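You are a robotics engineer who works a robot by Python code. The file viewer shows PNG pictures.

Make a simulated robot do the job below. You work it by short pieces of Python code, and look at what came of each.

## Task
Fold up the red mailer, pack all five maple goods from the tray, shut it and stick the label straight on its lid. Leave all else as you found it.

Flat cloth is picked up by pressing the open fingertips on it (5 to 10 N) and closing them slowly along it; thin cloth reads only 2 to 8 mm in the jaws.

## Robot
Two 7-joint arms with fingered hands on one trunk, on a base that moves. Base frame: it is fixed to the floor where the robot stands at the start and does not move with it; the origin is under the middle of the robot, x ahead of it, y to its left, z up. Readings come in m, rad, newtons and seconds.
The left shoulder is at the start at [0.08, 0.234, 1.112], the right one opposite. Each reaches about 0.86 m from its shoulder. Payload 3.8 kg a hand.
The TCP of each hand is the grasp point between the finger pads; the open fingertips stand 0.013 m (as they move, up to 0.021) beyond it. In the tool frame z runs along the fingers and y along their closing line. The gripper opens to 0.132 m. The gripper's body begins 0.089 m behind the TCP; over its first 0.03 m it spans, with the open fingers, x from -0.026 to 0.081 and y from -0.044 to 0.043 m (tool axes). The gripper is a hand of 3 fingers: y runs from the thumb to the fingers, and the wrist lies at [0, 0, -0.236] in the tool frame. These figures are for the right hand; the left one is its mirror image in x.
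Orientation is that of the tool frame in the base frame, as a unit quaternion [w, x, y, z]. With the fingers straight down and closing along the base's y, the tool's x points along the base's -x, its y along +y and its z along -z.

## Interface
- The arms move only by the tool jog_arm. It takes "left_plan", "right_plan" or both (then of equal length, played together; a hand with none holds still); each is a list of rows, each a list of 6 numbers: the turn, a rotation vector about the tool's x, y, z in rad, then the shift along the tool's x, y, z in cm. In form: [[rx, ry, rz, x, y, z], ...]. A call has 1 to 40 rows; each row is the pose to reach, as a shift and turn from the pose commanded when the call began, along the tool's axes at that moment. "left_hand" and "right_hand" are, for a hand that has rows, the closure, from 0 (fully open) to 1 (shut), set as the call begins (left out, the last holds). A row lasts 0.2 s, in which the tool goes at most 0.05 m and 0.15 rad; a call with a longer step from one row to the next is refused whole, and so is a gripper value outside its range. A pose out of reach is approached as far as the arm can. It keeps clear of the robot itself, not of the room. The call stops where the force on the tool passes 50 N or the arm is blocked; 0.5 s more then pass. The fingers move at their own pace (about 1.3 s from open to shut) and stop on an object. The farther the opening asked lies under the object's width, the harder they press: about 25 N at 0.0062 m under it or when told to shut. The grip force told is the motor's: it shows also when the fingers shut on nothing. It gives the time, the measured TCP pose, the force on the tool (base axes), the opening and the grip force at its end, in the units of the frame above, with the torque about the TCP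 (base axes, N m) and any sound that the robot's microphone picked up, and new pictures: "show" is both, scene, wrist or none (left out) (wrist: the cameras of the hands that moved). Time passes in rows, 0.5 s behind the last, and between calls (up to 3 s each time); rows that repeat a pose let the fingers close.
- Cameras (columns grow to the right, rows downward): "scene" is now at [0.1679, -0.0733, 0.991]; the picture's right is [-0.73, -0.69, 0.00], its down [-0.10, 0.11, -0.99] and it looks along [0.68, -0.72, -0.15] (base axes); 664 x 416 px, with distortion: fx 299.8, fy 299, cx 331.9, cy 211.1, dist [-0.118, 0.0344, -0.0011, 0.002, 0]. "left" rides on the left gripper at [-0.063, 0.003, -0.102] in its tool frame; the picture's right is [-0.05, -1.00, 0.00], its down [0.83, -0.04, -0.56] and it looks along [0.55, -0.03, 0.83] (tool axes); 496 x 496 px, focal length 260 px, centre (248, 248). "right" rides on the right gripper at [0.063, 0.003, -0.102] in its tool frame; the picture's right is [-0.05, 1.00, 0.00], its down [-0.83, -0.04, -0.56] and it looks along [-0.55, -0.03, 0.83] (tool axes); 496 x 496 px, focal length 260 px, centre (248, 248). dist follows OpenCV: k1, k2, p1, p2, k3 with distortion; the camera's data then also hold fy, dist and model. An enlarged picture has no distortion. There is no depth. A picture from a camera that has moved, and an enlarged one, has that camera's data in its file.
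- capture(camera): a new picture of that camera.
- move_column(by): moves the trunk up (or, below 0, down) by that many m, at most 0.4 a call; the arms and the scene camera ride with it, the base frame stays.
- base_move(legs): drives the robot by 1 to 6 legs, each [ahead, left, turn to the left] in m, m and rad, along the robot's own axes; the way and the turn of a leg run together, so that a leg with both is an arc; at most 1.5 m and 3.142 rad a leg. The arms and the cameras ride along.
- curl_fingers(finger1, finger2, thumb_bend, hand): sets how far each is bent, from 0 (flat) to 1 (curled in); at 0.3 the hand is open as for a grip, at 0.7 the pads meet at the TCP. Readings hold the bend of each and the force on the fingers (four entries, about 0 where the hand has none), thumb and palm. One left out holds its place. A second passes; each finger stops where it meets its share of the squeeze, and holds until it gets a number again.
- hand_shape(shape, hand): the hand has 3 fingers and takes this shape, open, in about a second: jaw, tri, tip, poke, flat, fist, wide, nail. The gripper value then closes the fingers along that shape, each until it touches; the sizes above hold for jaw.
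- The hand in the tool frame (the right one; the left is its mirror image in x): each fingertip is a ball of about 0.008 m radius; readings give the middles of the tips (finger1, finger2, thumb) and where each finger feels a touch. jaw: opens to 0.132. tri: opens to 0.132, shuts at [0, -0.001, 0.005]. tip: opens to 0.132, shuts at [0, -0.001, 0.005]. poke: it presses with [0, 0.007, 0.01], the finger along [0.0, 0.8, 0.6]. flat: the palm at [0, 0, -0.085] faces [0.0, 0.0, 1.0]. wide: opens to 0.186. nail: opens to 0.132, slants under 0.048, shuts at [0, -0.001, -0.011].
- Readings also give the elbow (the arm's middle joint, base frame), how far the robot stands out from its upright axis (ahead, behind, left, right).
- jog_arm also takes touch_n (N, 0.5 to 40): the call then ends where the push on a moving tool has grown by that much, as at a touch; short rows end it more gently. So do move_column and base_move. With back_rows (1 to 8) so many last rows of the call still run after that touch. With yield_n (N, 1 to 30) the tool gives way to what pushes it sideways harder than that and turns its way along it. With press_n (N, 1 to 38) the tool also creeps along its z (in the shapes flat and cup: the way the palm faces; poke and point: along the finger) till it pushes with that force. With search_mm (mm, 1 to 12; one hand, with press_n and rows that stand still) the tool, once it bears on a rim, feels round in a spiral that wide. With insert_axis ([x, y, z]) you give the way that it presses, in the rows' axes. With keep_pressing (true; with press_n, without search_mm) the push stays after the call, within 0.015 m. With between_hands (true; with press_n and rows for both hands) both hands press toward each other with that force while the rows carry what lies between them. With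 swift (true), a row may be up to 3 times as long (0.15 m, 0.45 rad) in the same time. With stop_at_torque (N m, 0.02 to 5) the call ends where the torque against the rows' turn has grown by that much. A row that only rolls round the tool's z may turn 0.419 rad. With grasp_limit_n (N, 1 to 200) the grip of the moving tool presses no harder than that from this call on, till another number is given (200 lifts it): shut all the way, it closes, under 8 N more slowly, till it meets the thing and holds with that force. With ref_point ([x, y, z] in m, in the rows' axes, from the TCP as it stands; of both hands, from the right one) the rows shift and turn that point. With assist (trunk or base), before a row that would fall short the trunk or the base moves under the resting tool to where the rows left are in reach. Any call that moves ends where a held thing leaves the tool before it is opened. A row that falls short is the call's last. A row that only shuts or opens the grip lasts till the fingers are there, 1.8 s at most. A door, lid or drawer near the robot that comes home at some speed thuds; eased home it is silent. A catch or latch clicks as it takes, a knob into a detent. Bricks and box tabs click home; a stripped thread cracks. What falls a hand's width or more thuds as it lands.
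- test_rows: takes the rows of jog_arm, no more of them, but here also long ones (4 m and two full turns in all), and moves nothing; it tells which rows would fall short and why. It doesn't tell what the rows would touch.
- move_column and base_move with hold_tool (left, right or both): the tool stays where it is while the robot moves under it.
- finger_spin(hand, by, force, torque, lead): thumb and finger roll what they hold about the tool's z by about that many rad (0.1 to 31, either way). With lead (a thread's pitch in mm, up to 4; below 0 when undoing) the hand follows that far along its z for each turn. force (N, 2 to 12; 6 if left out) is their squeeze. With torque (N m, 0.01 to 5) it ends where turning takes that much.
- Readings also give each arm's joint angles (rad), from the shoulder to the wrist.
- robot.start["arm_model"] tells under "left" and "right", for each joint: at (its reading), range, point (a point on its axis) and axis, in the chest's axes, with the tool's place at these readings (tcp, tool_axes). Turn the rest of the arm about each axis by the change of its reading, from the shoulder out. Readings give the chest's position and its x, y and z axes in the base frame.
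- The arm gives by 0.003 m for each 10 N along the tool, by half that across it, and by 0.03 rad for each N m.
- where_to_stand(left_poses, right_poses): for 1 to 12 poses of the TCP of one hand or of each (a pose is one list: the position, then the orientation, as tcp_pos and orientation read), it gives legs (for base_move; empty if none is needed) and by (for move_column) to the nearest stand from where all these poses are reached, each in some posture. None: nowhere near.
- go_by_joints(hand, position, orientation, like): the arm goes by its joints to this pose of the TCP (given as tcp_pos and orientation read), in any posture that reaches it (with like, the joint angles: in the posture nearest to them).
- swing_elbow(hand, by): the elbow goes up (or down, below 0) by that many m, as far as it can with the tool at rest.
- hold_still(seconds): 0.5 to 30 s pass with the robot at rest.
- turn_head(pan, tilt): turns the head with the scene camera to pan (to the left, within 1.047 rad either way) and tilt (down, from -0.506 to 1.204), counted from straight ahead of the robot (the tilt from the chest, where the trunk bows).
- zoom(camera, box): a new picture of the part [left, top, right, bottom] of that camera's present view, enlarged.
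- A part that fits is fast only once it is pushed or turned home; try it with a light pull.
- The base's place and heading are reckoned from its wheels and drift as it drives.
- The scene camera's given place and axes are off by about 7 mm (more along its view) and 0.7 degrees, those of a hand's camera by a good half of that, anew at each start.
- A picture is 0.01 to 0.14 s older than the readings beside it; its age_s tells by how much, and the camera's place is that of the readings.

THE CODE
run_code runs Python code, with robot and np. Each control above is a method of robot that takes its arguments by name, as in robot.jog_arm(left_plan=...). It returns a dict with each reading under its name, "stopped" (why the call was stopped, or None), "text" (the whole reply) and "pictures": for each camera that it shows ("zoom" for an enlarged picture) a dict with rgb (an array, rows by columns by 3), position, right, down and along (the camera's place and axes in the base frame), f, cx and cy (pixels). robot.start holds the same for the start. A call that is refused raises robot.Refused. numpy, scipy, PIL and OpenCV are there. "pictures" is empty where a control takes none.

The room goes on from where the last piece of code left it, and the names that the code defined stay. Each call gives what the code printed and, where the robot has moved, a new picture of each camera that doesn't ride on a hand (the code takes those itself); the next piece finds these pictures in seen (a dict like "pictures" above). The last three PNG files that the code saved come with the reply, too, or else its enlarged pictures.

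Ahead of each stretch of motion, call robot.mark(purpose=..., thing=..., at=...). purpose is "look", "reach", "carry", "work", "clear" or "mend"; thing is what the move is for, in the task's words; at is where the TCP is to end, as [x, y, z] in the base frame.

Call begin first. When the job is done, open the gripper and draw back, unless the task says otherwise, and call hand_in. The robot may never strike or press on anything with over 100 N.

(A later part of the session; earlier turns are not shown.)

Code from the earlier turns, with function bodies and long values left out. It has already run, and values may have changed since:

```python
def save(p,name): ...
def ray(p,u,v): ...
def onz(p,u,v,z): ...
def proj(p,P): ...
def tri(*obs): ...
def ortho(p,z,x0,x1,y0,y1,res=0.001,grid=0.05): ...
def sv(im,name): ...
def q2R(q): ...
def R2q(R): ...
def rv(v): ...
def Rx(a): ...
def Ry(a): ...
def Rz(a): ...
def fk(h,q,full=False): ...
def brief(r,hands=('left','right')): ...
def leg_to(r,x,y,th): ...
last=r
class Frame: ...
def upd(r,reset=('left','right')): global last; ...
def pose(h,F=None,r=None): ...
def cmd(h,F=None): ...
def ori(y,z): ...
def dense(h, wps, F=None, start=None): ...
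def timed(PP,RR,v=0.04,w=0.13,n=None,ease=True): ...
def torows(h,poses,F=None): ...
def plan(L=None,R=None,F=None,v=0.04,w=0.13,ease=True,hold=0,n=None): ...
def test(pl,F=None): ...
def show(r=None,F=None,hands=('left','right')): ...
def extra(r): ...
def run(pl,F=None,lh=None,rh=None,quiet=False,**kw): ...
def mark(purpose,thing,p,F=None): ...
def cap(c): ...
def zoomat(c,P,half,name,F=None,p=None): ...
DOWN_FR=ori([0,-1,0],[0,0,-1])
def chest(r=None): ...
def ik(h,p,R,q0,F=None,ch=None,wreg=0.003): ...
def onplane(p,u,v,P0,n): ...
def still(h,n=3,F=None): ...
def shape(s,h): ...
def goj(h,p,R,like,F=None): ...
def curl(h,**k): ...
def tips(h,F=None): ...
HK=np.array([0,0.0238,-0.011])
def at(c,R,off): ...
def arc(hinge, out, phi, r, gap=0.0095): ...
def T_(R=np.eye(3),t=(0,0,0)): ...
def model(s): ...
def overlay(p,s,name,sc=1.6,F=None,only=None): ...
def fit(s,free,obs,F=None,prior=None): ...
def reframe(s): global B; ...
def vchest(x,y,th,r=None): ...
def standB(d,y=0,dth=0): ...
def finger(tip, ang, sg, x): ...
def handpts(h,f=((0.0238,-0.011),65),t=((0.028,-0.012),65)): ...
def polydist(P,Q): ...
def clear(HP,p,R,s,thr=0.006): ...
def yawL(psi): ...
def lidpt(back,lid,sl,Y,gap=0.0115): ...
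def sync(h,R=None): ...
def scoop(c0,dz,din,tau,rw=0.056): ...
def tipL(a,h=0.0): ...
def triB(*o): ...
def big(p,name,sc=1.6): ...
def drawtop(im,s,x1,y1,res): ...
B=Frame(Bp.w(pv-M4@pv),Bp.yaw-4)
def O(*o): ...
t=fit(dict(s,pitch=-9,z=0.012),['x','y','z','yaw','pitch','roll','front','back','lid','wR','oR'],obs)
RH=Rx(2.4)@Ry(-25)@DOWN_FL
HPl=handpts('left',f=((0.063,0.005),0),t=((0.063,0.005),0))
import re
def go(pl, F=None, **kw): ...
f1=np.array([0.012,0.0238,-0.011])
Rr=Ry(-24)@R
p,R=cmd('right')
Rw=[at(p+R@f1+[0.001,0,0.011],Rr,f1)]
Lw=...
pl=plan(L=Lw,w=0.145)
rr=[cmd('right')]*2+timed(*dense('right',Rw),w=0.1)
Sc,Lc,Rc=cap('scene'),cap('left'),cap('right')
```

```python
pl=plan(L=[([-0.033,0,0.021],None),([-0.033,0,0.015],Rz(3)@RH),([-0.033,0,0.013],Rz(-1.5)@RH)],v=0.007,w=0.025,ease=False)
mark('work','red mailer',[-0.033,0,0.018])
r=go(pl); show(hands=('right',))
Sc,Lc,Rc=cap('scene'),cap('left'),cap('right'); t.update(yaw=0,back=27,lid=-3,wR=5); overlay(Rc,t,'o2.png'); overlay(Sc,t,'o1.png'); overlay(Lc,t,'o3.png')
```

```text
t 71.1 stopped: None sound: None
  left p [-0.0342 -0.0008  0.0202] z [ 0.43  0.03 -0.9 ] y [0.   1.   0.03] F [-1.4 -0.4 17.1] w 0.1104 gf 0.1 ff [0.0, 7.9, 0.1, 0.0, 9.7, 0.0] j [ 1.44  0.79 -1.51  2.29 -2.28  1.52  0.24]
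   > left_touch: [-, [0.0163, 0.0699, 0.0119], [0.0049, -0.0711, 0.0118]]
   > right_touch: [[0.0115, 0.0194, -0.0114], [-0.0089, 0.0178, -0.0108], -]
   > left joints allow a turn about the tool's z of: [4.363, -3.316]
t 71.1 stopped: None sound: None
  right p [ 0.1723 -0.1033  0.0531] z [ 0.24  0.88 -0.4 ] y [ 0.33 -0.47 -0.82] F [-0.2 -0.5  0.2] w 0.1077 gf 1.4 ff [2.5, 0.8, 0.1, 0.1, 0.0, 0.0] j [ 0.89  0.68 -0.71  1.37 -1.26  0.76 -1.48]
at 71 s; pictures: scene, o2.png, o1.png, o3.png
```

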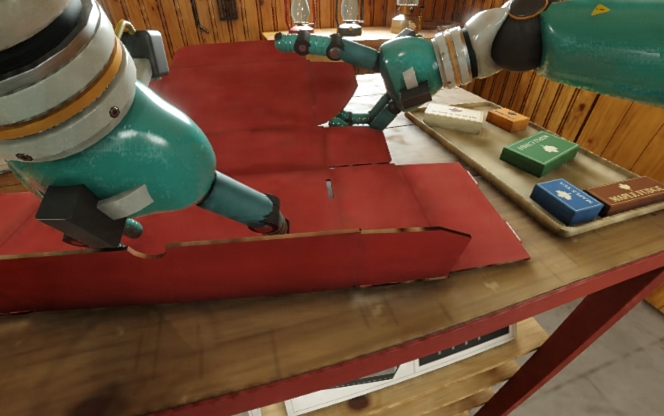

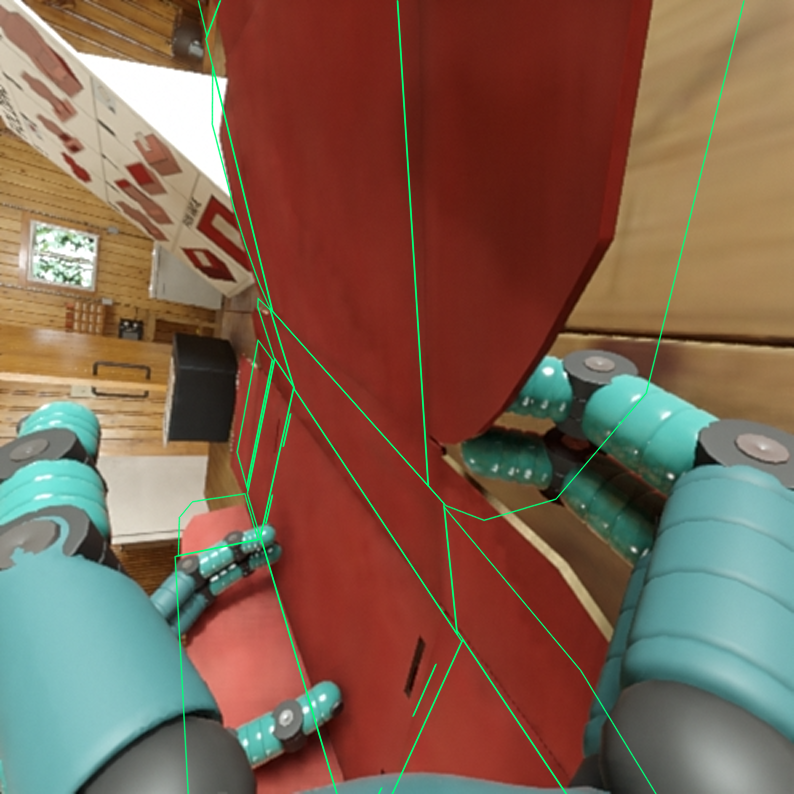

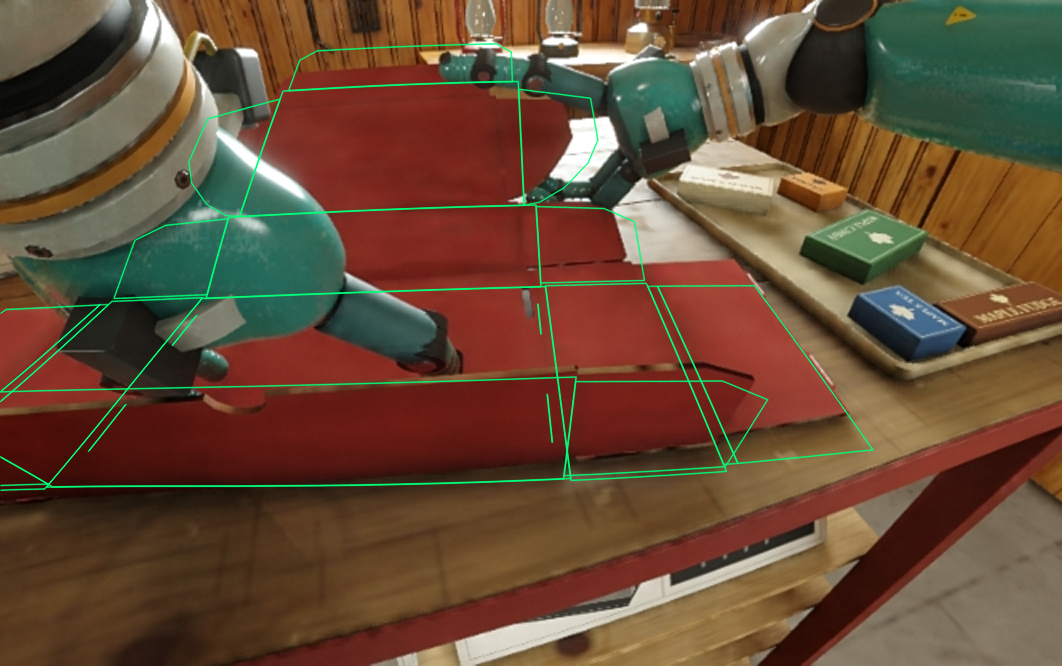

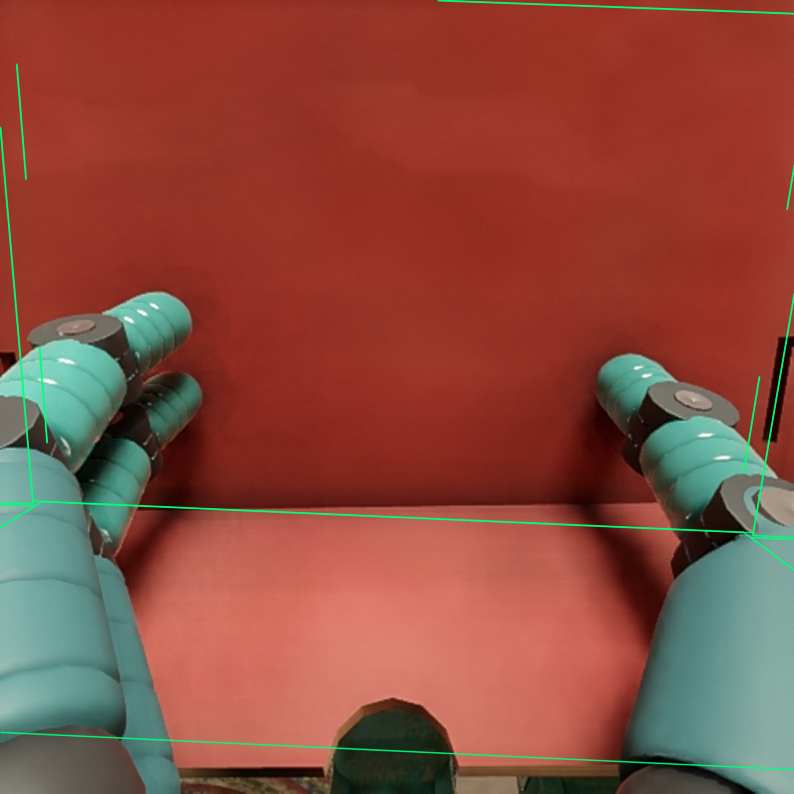

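```python
p,R=cmd('left'); pl=plan(L=[(p,Rz(2.5)@RH)],hold=5)
r=go(pl,press_n=32,keep_pressing=True,insert_axis=[float(x) for x in R.T@[0,0,-1]]); show(hands=('right',))
Sc,Lc,Rc=cap('scene'),cap('left'),cap('right'); big(Sc,'o1.png'); big(Rc,'o2.png'); big(Lc,'o3.png')
```

```text
t 73.0 stopped: None sound: None
  left p [-0.0307 -0.0021  0.0174] z [ 0.43  0.04 -0.9 ] y [-0.02  1.    0.03] F [-1.8  4.7 31.6] w 0.1101 gf 0.0 ff [0.1, 12.9, 0.1, 0.0, 18.2, 0.0] j [ 1.43  0.78 -1.51  2.28 -2.29  1.53  0.27]
   > left_touch: [-, [0.0157, 0.0705, 0.0116], [0.0049, -0.0709, 0.0125]]
   > right_touch: [[0.0111, 0.0192, -0.0123], [-0.0082, 0.0197, -0.0089], -]
   > left joints allow a turn about the tool's z of: [4.363, -3.316]
t 73.0 stopped: None sound: None
  right p [ 0.1721 -0.1031  0.0533] z [ 0.25  0.88 -0.4 ] y [ 0.33 -0.47 -0.82] F [ 0.2  0.8 -0.5] w 0.1077 gf 1.9 ff [2.0, 1.8, 0.0, 0.0, 0.0, 0.0] j [ 0.89  0.68 -0.71  1.36 -1.26  0.76 -1.48]
at 73 s; pictures: scene, o1.png, o2.png, o3.png
```

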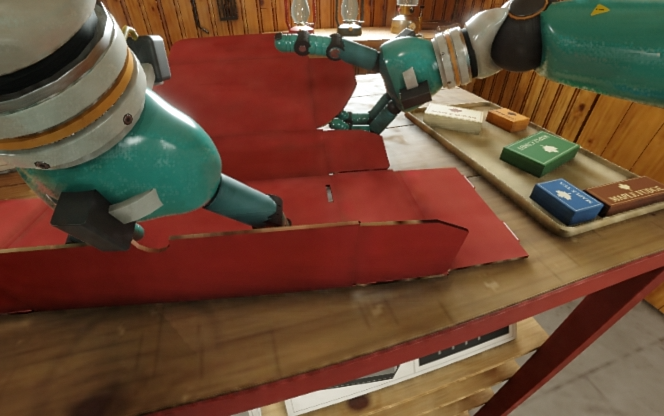

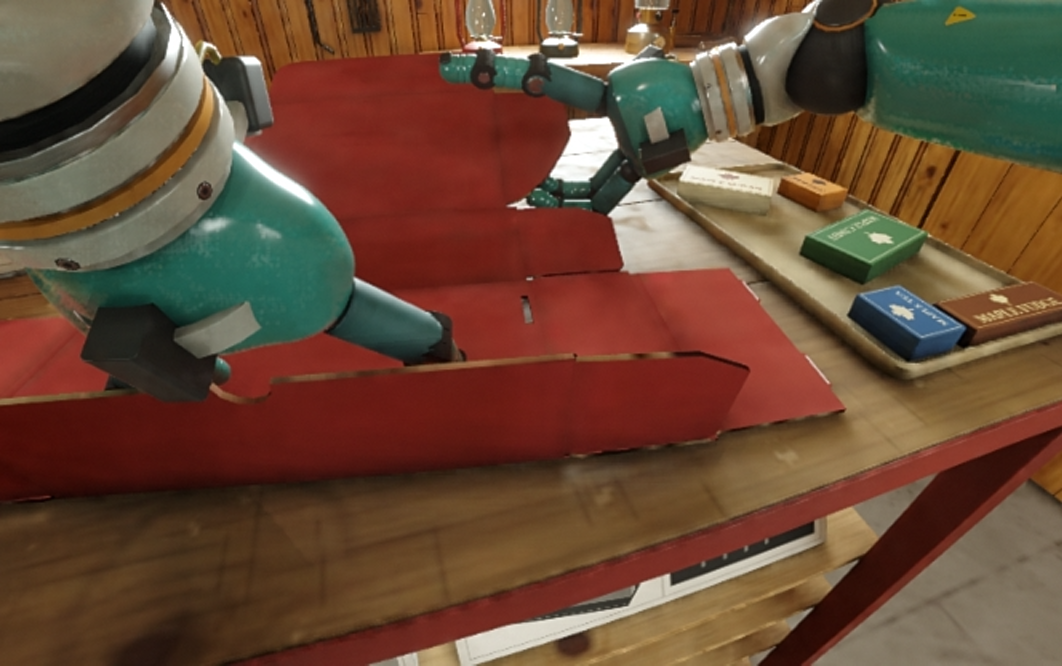

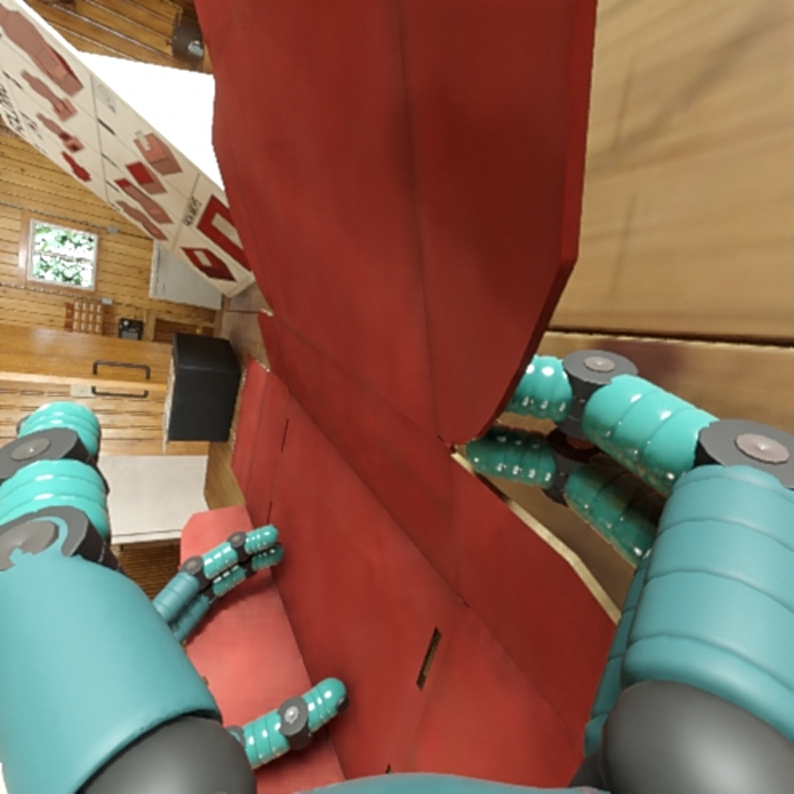

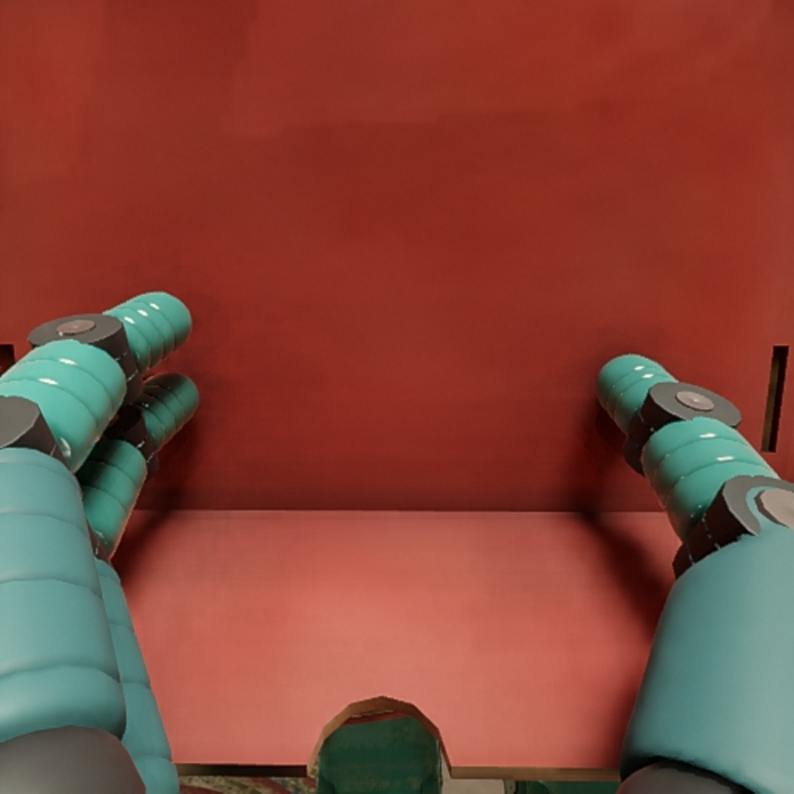

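```python
obs=O((Rc,'slotBR',1,438,629),(Rc,'slotBR',0,420,687),(Rc,'slotBL',1,286,420),(Rc,'slotBL',0,284,452),(Rc,'wR',4,562,262),(Rc,'lid',1,441,438),(Rc,'back',1,462,600),
(Sc,'slotBR',1,526,296),(Sc,'slotBR',0,530,323),(Sc,'wR',4,569,122),(Sc,'bR',3,844,410),(Sc,'bR',2,731,269),(Sc,'front',2,575,355),
(Lc,'slotFR',0,781,346),(Lc,'slotFR',1,768,451),(Lc,'slotFL',0,4,344),(Lc,'base',(0,1),200,510),(Lc,'base',(0,1),650,513))
t=fit(dict(t,yaw=4),['x','y','yaw','front','back','lid','wR'],obs)
s=reframe(t); print(B.o,B.yaw); p,R=cmd('right'); print('hook',p+R@HK,R[:,2],R[:,0],'left',pose('left')[0])
overlay(Rc,s,'o2.png')
path=[(lidpt(40,3,0.032,-0.120),Ry(-32)@Rz(0)@Rx(70)@DOWN_FR,dict(back=40,lid=3,wR=6)),
(lidpt(56,6,0.031,-0.114),Ry(-42)@Rz(5)@Rx(76)@DOWN_FR,dict(back=56,lid=6,wR=3)),
(lidpt(75,7,0.029,-0.113),Ry(-55)@Rz(8)@Rx(82)@DOWN_FR,dict(back=75,lid=7,wR=2)),
(lidpt(95,7,0.027,-0.113),Ry(-68)@Rz(9)@Rx(86)@DOWN_FR,dict(back=95,lid=7,wR=2)),
(lidpt(112,3,0.025,-0.113),Ry(-78)@Rz(10)@Rx(88)@DOWN_FR,dict(back=112,lid=3,wR=2)),
(lidpt(130,-15,0.023,-0.113),Ry(-84)@Rz(10)@Rx(88)@DOWN_FR,dict(back=130,lid=-15,wR=2))]
q=np.array(last['right_joint angles']); HPn=handpts('right',t=((0.032,-0.012),65)); pL,RL=pose('left')
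for c,R,a in path:
    p,_=at(c,R,HK); o=ik('right',p,R,q); q=o[0]; t=dict(s); t.update(a)
    print(np.round(c,3),'z',R[:,2].round(2),'wrist',(p-0.236*R[:,2]).round(3),'thumb',(p+R@[0,-0.032,-0.01]).round(3),q.round(2),o[1],o[3].round(2)); print('     R:',clear(HPn,p,R,t,0.008)); print('     L:',clear(HPl,pL,RL,t))
```

```text
{'x': 0.0022, 'y': 0.0009, 'yaw': 4.2, 'front': 81.5, 'back': 21.6, 'lid': 3.1, 'wR': 18.0} res mm [0.7 1.6 4.1 4.2 5.1 3.7 3.  2.  2.3 5.2 4.  0.5 3.7 3.9 3.4 7.1 0.4 0.4]
[ 0.5947 -0.5645  0.861 ] -15.068939445294061
hook [ 0.1672 -0.1376  0.0391] [ 0.3113  0.8602 -0.4038] [ 0.9037 -0.1366  0.4057] left [-0.033  -0.0005  0.0174]
[ 0.166 -0.12   0.063] z [ 0.18  0.94 -0.29] wrist [ 0.113 -0.323  0.147] thumb [ 0.138 -0.1    0.107] [ 0.9   0.58 -0.58  1.23 -1.13  0.96 -1.84] 0.0 [-0.16 -0.44  0.14]
     R: f2tip-lid:5 f1tip-wR:7 f2tip-wR:2
     L: f2tip-base:-1 thtip-base:-0 f20-front:5 f2tip-table:2 thtip-table:3
[ 0.144 -0.114  0.085] z [ 0.1   0.97 -0.24] wrist [ 0.106 -0.326  0.155] thumb [ 0.107 -0.1    0.124] [ 0.86  0.57 -0.52  1.28 -1.11  1.05 -2.03] 0.0 [-0.17 -0.44  0.14]
     R: f1tip-lid:8 f2tip-lid:0 f1tip-wR:8 f2tip-wR:-0 cam-wR:4
     L: f2tip-base:-1 thtip-base:-0 f20-front:5 f2tip-table:2 thtip-table:3
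[ 0.113 -0.113  0.1  ] z [ 0.03  0.98 -0.19] wrist [ 0.086 -0.33   0.157] thumb [ 0.067 -0.104  0.131] [ 0.78  0.55 -0.43  1.39 -1.14  1.13 -2.22] 0.0 [-0.19 -0.45  0.12]
     R: f2tip-lid:-1 f2tip-wR:-2
     L: f2tip-base:-1 thtip-base:-0 f20-front:5 f2tip-table:2 thtip-table:3
[ 0.078 -0.113  0.104] z [ 0.01  0.99 -0.17] wrist [ 0.055 -0.333  0.151] thumb [ 0.026 -0.108  0.124] [ 0.67  0.51 -0.33  1.53 -1.22  1.19 -2.38] 0.0 [-0.22 -0.44  0.09]
     R: f2tip-lid:-2 f2tip-wR:-3 body-wR:8
     L: f2tip-base:-1 thtip-base:-0 f20-front:5 f2tip-table:2 thtip-table:3
[ 0.052 -0.113  0.098] z [-0.    0.98 -0.18] wrist [ 0.029 -0.334  0.142] thumb [-0.003 -0.11   0.109] [ 0.57  0.46 -0.25  1.63 -1.31  1.25 -2.51] 0.0 [-0.24 -0.44  0.07]
     R: f2tip-back:7 f2tip-lid:-2 f2tip-wR:-3
     L: f2tip-base:-1 thtip-base:-0 f20-front:5 f2tip-table:2 thtip-table:3
[ 0.033 -0.113  0.084] z [ 0.02  0.98 -0.18] wrist [ 0.006 -0.334  0.126] thumb [-0.022 -0.11   0.09 ] [ 0.48  0.4  -0.2   1.7  -1.39  1.28 -2.61] 0.0 [-0.27 -0.43  0.05]
     R: f2tip-back:6 f2tip-eBR:7 f2tip-lid:-2 f2tip-wR:-2
     L: f2tip-base:-1 thtip-base:-0 f20-front:5 cam-lid:-7 f2tip-table:2 thtip-table:3
at 73 s; pictures: o2.png
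```

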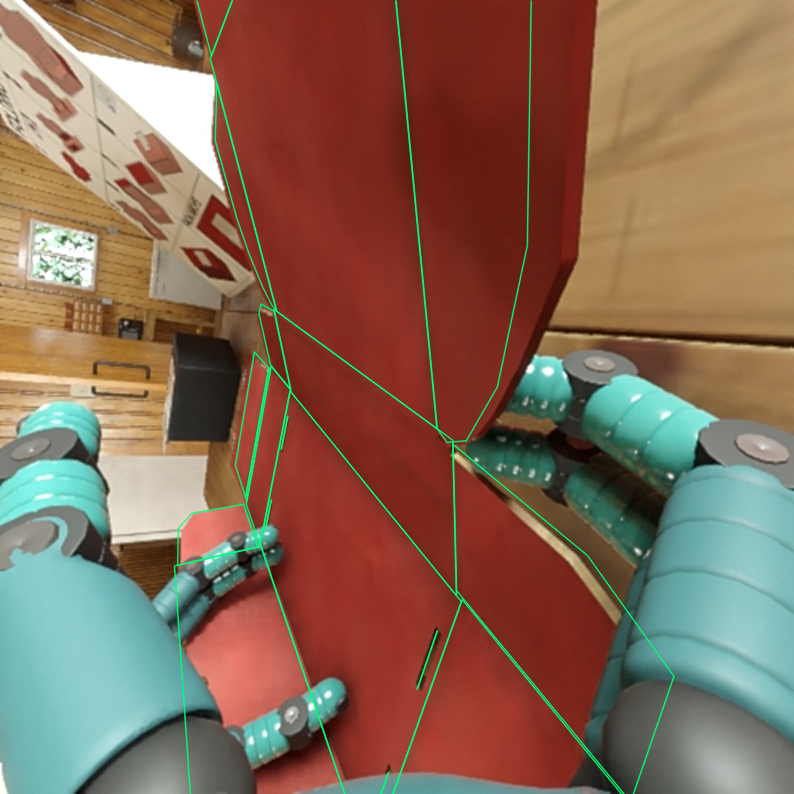

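```python
w=[at(lidpt(29,3,0.034,-0.126),Ry(-27)@Rz(-3)@Rx(66)@DOWN_FR,HK)]+[at(c,R,HK) for c,R,a in path[:4]]
pl=plan(R=w,v=0.014,w=0.11); test(pl); mark('work','red mailer back wall',pl['right'][-1][0])
r=go(pl,rh=0.66); show(hands=('left',)); print(r['right_fingertips'],r['right_shape'],B.l(r['right_elbow']))
Sc,Lc,Rc=cap('scene'),cap('left'),cap('right'); s.update(back=92,lid=7,wR=3); overlay(Rc,s,'o2.png'); overlay(Sc,s,'o1.png')
```

```text
12 rows: every row is in reach
right fingertips at the last pose, as now bent (base frame): [[0.647, -0.694, 0.976], [0.638, -0.695, 0.954], [0.535, -0.656, 1.01]]
t 75.9 stopped: None sound: None
  right p [ 0.0548 -0.1012  0.1112] z [ 0.01  0.99 -0.17] y [ 0.93 -0.07 -0.36] F [ 2.3  1.4 -0.3] w 0.0688 gf 25.1 ff [0.0, 4.9, 0.0, 0.0, 0.1, 0.0] j [ 0.7   0.62 -0.45  1.54 -1.08  1.09 -2.43]
   > left_touch: [-, [0.0157, 0.0682, 0.0127], [0.0054, -0.0711, 0.012]]
   > right_touch: [-, [-0.0158, 0.0117, -0.0071], -]
   > right joints allow a turn about the tool's z of: [6.283, -0.524]
t 75.9 stopped: None sound: None
  left p [-0.0333 -0.0003  0.0177] z [ 0.44  0.01 -0.9 ] y [0.04 1.   0.03] F [-1.5  3.5 30.3] w 0.1093 gf 0.1 ff [0.0, 14.7, 0.0, 0.0, 16.6, 0.0] j [ 1.43  0.77 -1.5   2.28 -2.29  1.54  0.27]
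[[0.0121, 0.0105, -0.016], [-0.0123, 0.017, -0.0132], [0.0001, -0.0299, 0.0038]] nail [-0.2095 -0.4667  0.1113]
at 77 s; pictures: scene, o2.png, o1.png
```

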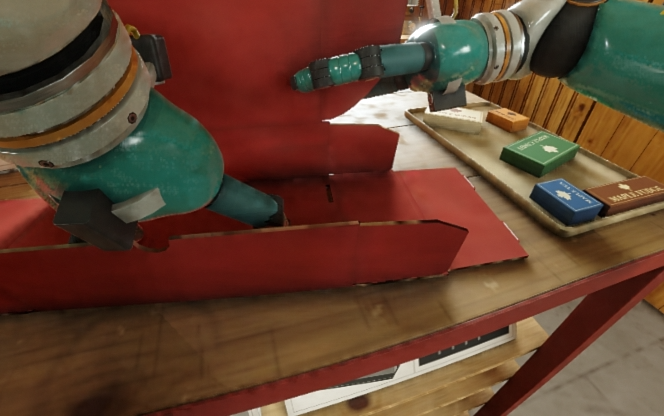

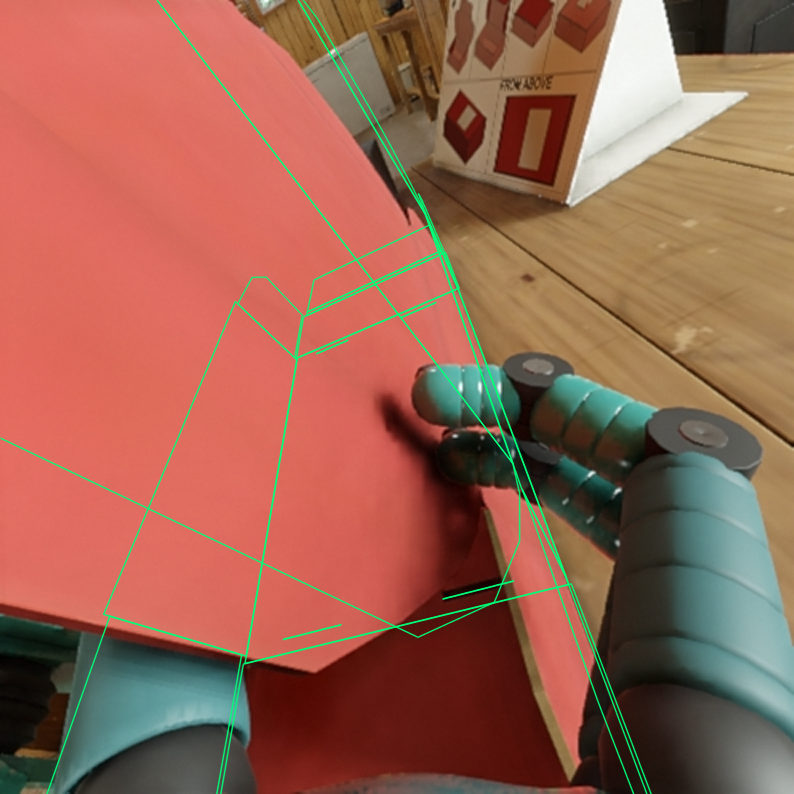

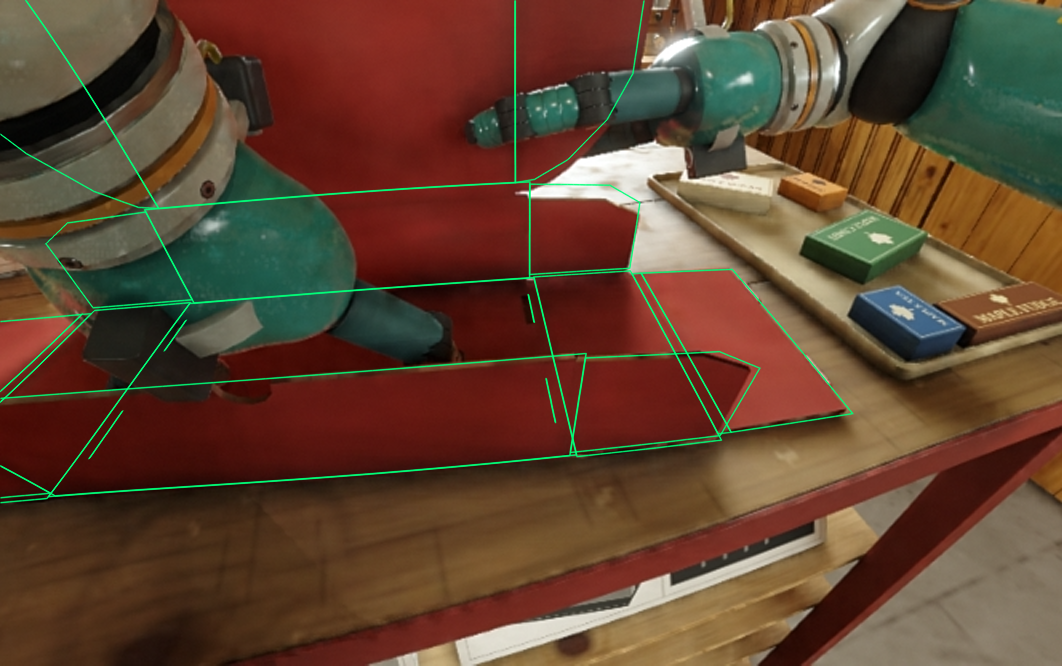

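```python
print(tips('right'))
Sc,Lc,Rc=cap('scene'),cap('left'),cap('right'); big(Sc,'o1.png'); big(Rc,'o2.png'); big(Lc,'o3.png')
```

```text
(array([[ 0.07  , -0.1163,  0.122 ],
       [ 0.0673, -0.118 ,  0.097 ],
       [ 0.0281, -0.0954,  0.122 ]]), array([[ 0.0129,  0.0097, -0.0173],
       [-0.0113,  0.0165, -0.0148],
       [ 0.0006, -0.0306,  0.0029]]))
at 80 s; pictures: scene, o1.png, o2.png, o3.png
```

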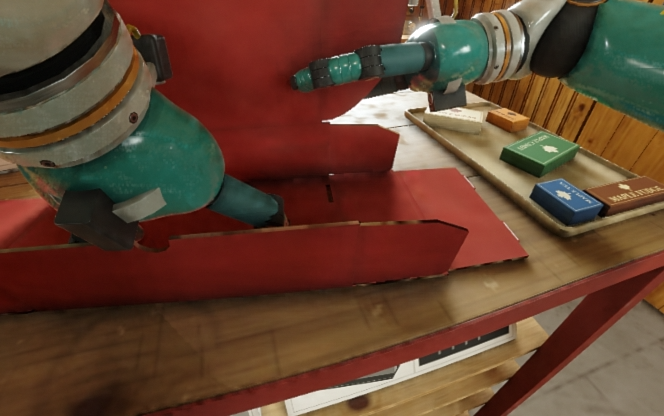

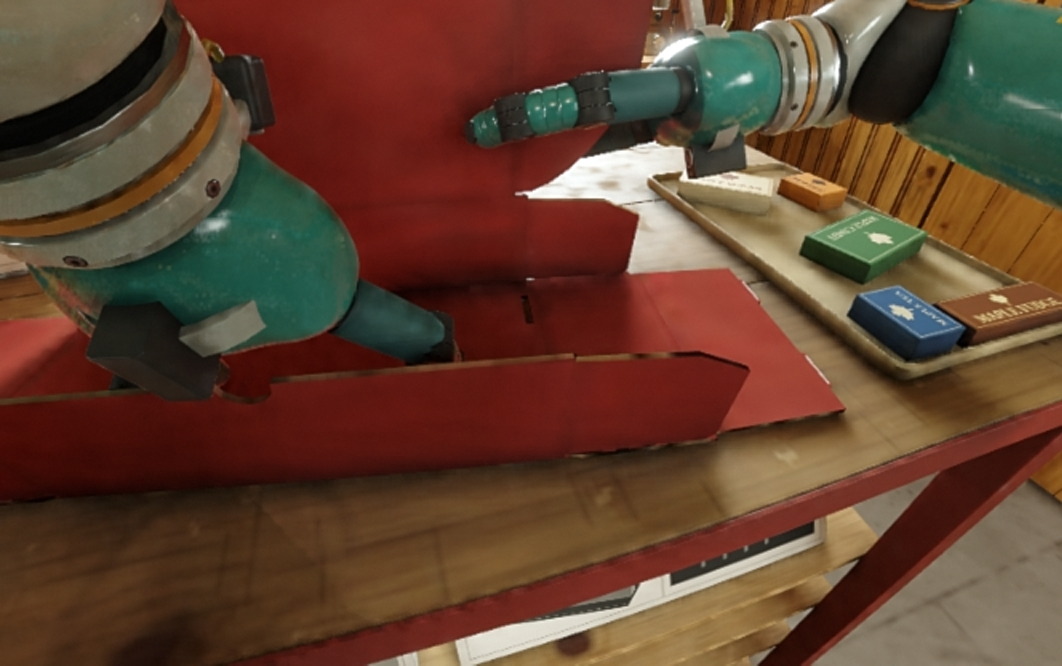

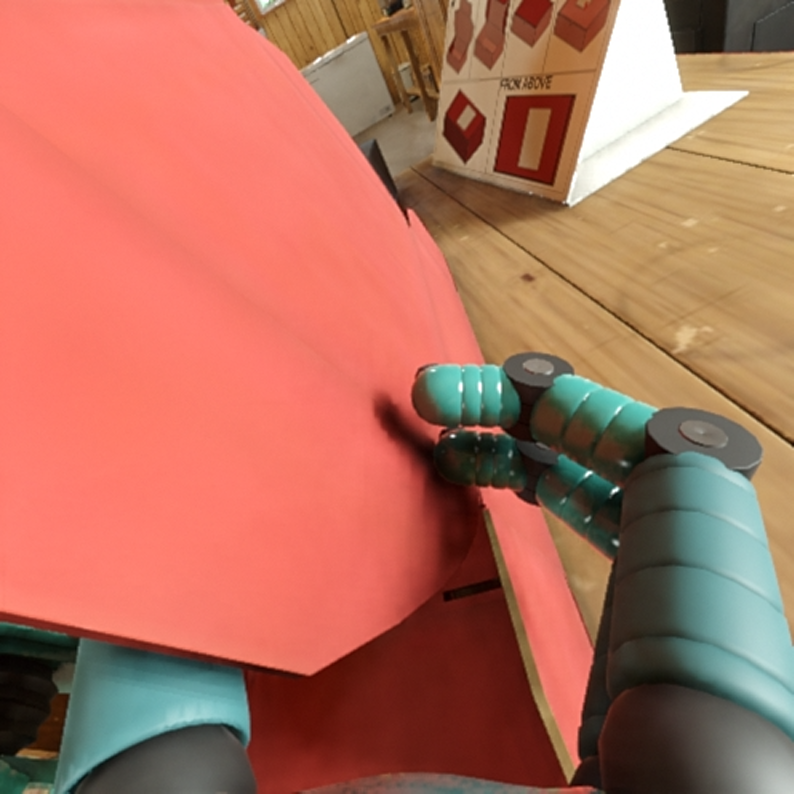

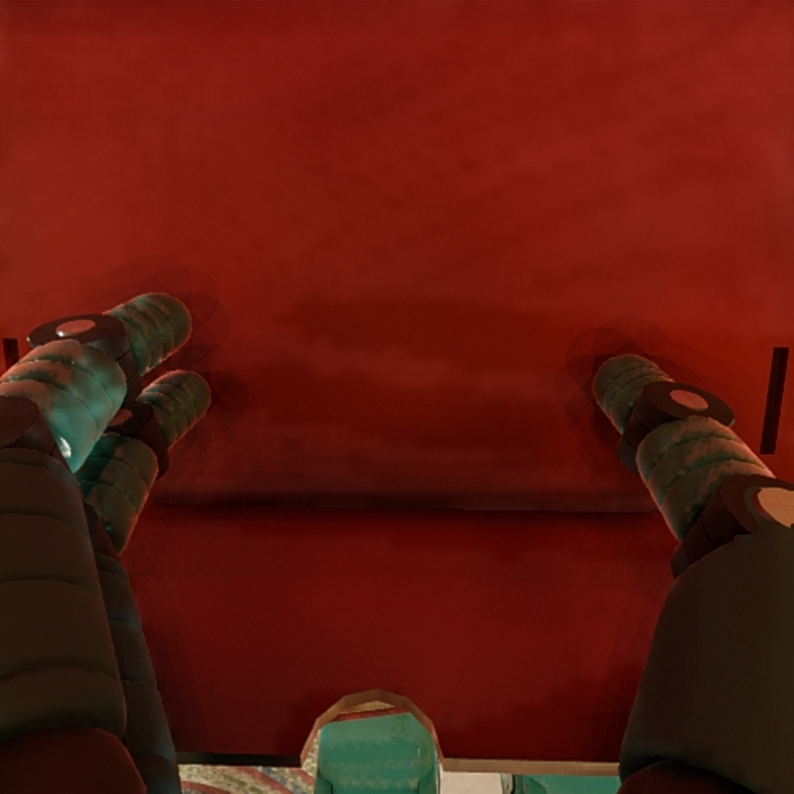

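```python
obs=O((Rc,'slotBR',1,498,583),(Rc,'slotBR',0,444,596),(Rc,'wR',4,312,672),(Rc,'eBL',2,411,209),(Rc,'back',2,484,497),(Rc,'eBR',3,572,775),(Rc,'wL',5,225,2),
(Sc,'slotBR',1,525,296),(Sc,'slotBR',0,529,323),(Sc,'back',2,529,195),(Sc,'eBR',2,639,216),(Sc,'eBR',3,608,200),(Sc,'bR',3,844,410),(Sc,'bR',2,731,269),
(Lc,'slotFR',0,781,348),(Lc,'slotFR',1,768,453),(Lc,'slotFL',0,10,339))
t=fit(dict(s,back=100),['x','y','yaw','back','lid','wR','eBR'],obs); overlay(Rc,t,'o2.png'); overlay(Sc,t,'o1.png'); print(clear(HPl,*pose('left'),t,0.03))
```

```text
{'x': -0.0023, 'y': -0.0009, 'yaw': 1.0, 'back': 102.2, 'lid': 5.3, 'wR': -3.1, 'eBR': 1.8} res mm [ 6.4  1.6  0.2  4.8  1.8 11.4 37.6  2.1  3.2  2.5  4.1  4.5  4.   2.   3.   2.   9.7]
f11-base:26 f1tip-base:10 f21-base:16 f2tip-base:-1 th1-base:17 thtip-base:0 f20-front:8 f21-front:18 f2tip-front:29 th0-front:14 th1-front:21 body-front:14 box-front:22 f11-table:29 f1tip-table:13 f21-table:19 f2tip-table:2 th1-table:20 thtip-table:3
at 80 s; pictures: o2.png, o1.png
```

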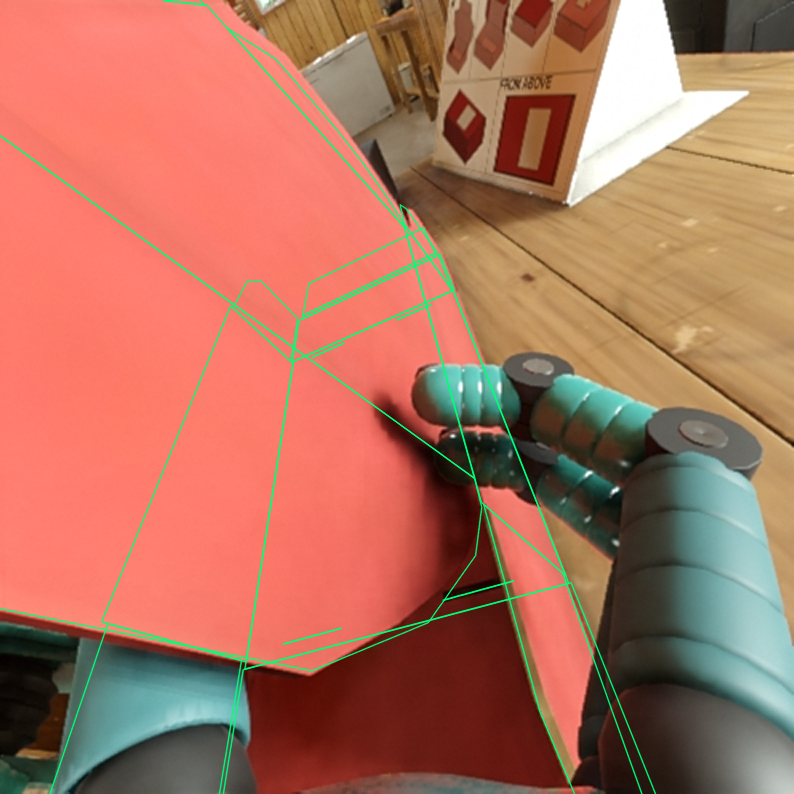

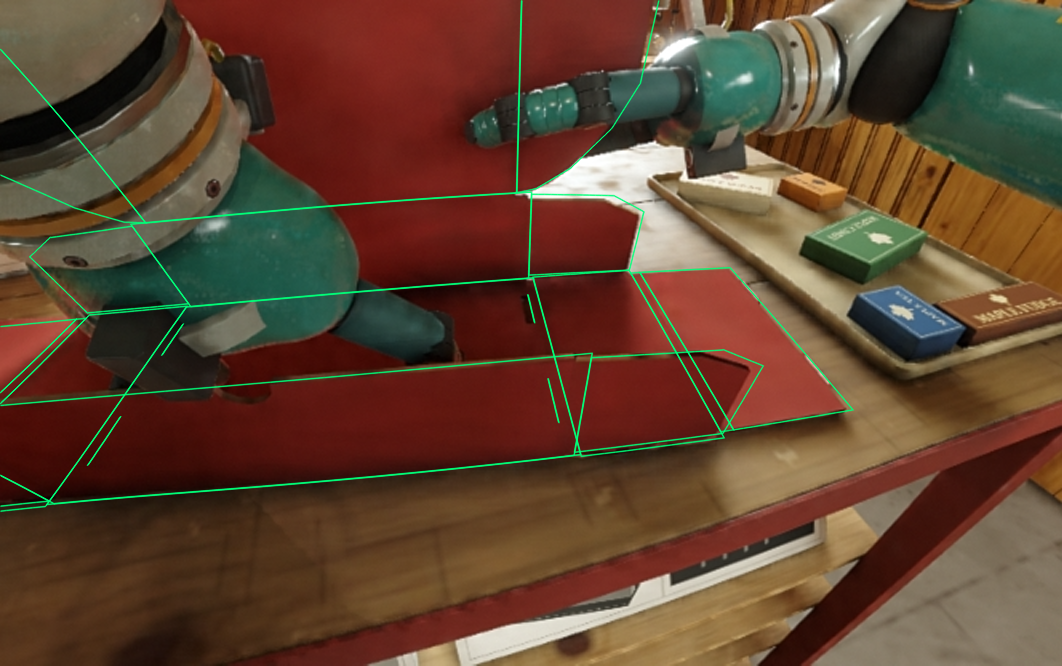

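```python
F2=np.array([-0.012,0.017,-0.013]); p,R0c=cmd('right')
w=[at(lidpt(117,2,0.021,-0.115),Ry(-8)@R0c,F2),at(lidpt(135,-14,0.018,-0.113,0.009),Ry(-15)@R0c,F2)]
pl=plan(R=w,v=0.011,hold=1); test(pl); mark('work','red mailer back wall',pl['right'][-1][0])
r=go(pl); show(hands=('left',)); print(r['right_fingertips'])
Sc,Lc,Rc=cap('scene'),cap('left'),cap('right'); t.update(back=130,lid=-12); overlay(Rc,t,'o2.png'); overlay(Sc,t,'o1.png')
```

```text
7 rows: every row is in reach
right fingertips at the last pose, as now bent (base frame): [[0.587, -0.68, 0.961], [0.59, -0.682, 0.937], [0.553, -0.649, 0.951]]
t 83.6 stopped: None sound: None
  right p [ 0.0128 -0.0993  0.0937] z [ 0.05  0.99 -0.16] y [ 0.99 -0.07 -0.1 ] F [ 6.5 -2.4 14.4] w 0.0705 gf 25.0 ff [0.0, 25.2, 0.0, 0.0, 0.1, 0.0] j [ 0.54  0.62 -0.42  1.72 -1.17  1.   -2.66]
   > left_touch: [-, [0.016, 0.0666, 0.0133], [0.0051, -0.07, 0.012]]
   > right_touch: [-, [-0.0153, 0.0111, -0.0083], -]
   > right joints allow a turn about the tool's z of: [6.283, -0.349]
t 83.6 stopped: None sound: None
  left p [-0.0351 -0.0005  0.018 ] z [ 0.45  0.02 -0.89] y [0.04 1.   0.04] F [-2.2  0.8 32.1] w 0.1076 gf 0.1 ff [0.1, 18.5, 0.0, 0.0, 18.1, 0.1] j [ 1.43  0.76 -1.51  2.28 -2.3   1.55  0.28]
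[[0.0121, 0.0105, -0.016], [-0.0115, 0.0168, -0.0151], [0.0001, -0.0299, 0.0038]]
at 85 s; pictures: scene, o2.png, o1.png
```

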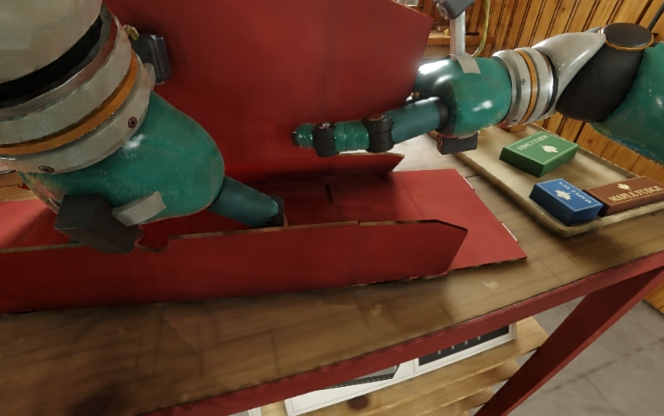

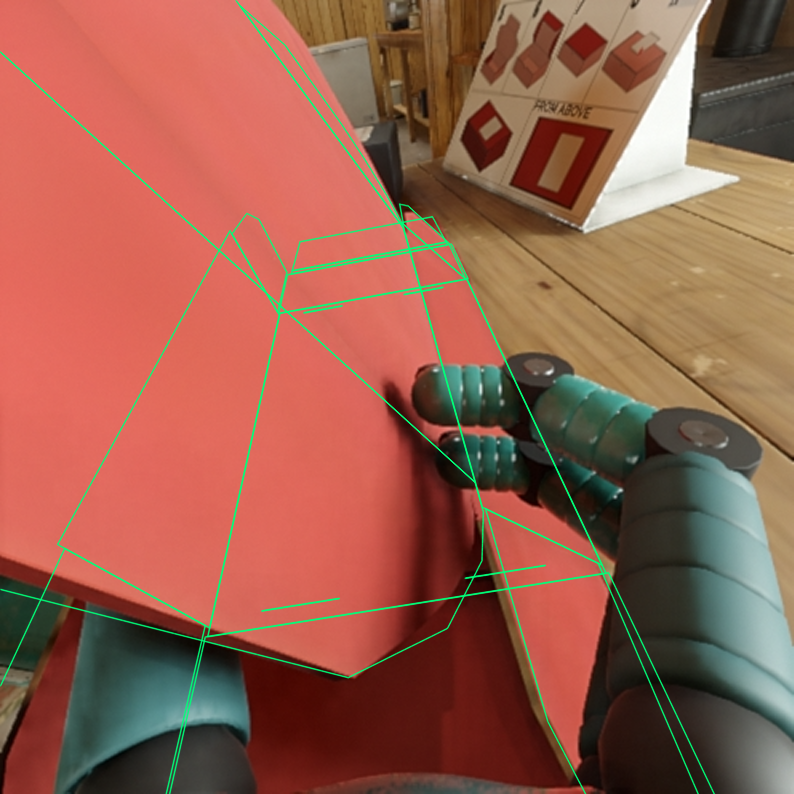

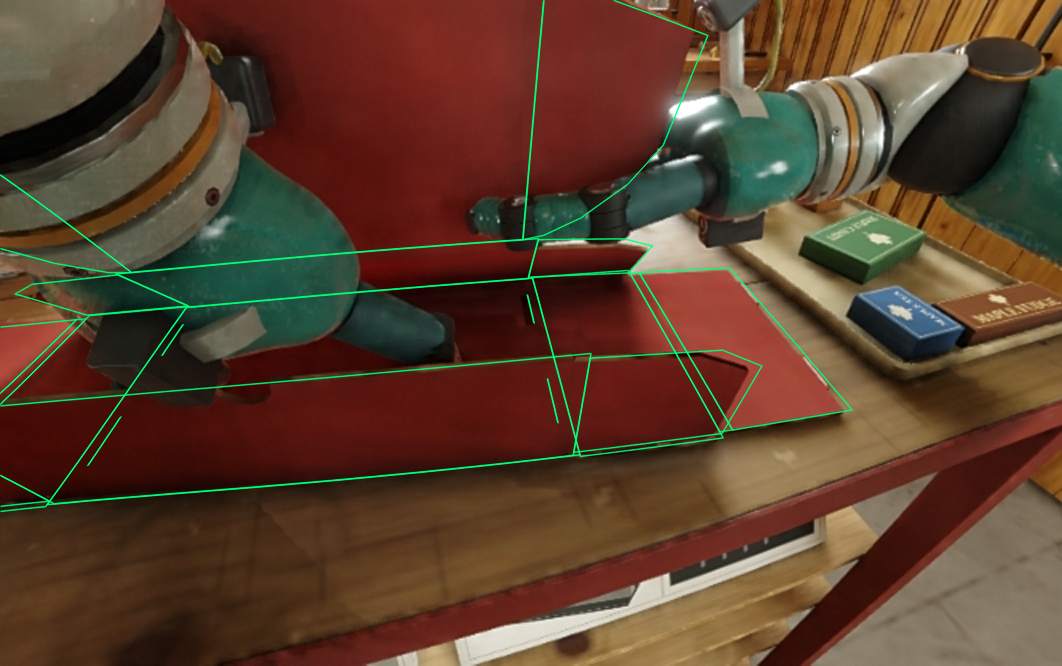

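```python
p,Rq=cmd('right'); F2=np.array([-0.012,0.014,-0.015])
w=[at(lidpt(118,0,0.022,-0.115),Ry(5)@Rq,F2),at(lidpt(100,0,0.024,-0.116),Ry(10)@Rq,F2),at([0.100,-0.118,0.099],Ry(12)@Rq,F2),at([0.112,-0.135,0.098],Ry(12)@Rq,F2)]
pl=plan(R=w,v=0.02); mark('clear','red mailer back wall',pl['right'][-1][0])
r=go(pl); print(r['right_fingertips'])
Sc,Lc,Rc=cap('scene'),cap('left'),cap('right'); t.update(back=82,lid=0); overlay(Rc,t,'o2.png'); overlay(Sc,t,'o1.png')
```

```text
t 87.3 stopped: None sound: None
  right p [ 0.1029 -0.119   0.1114] z [ 0.02  0.99 -0.17] y [ 0.95 -0.07 -0.32] F [-0.4 -0.2 -0.3] w 0.072 gf 25.2 ff [0.1, 0.1, 0.0, 0.1, 0.2, 0.0] j [ 0.8   0.57 -0.42  1.3  -1.05  1.19 -2.57]
   > left_touch: [-, [0.0162, 0.0661, 0.0121], [0.0048, -0.072, 0.0123]]
   > right joints allow a turn about the tool's z of: [6.283, -0.524]
[[0.0125, 0.0167, -0.015], [-0.0115, 0.0168, -0.0151], [-0.0003, -0.0329, 0.0064]]
at 88 s; pictures: scene, o2.png, o1.png
```

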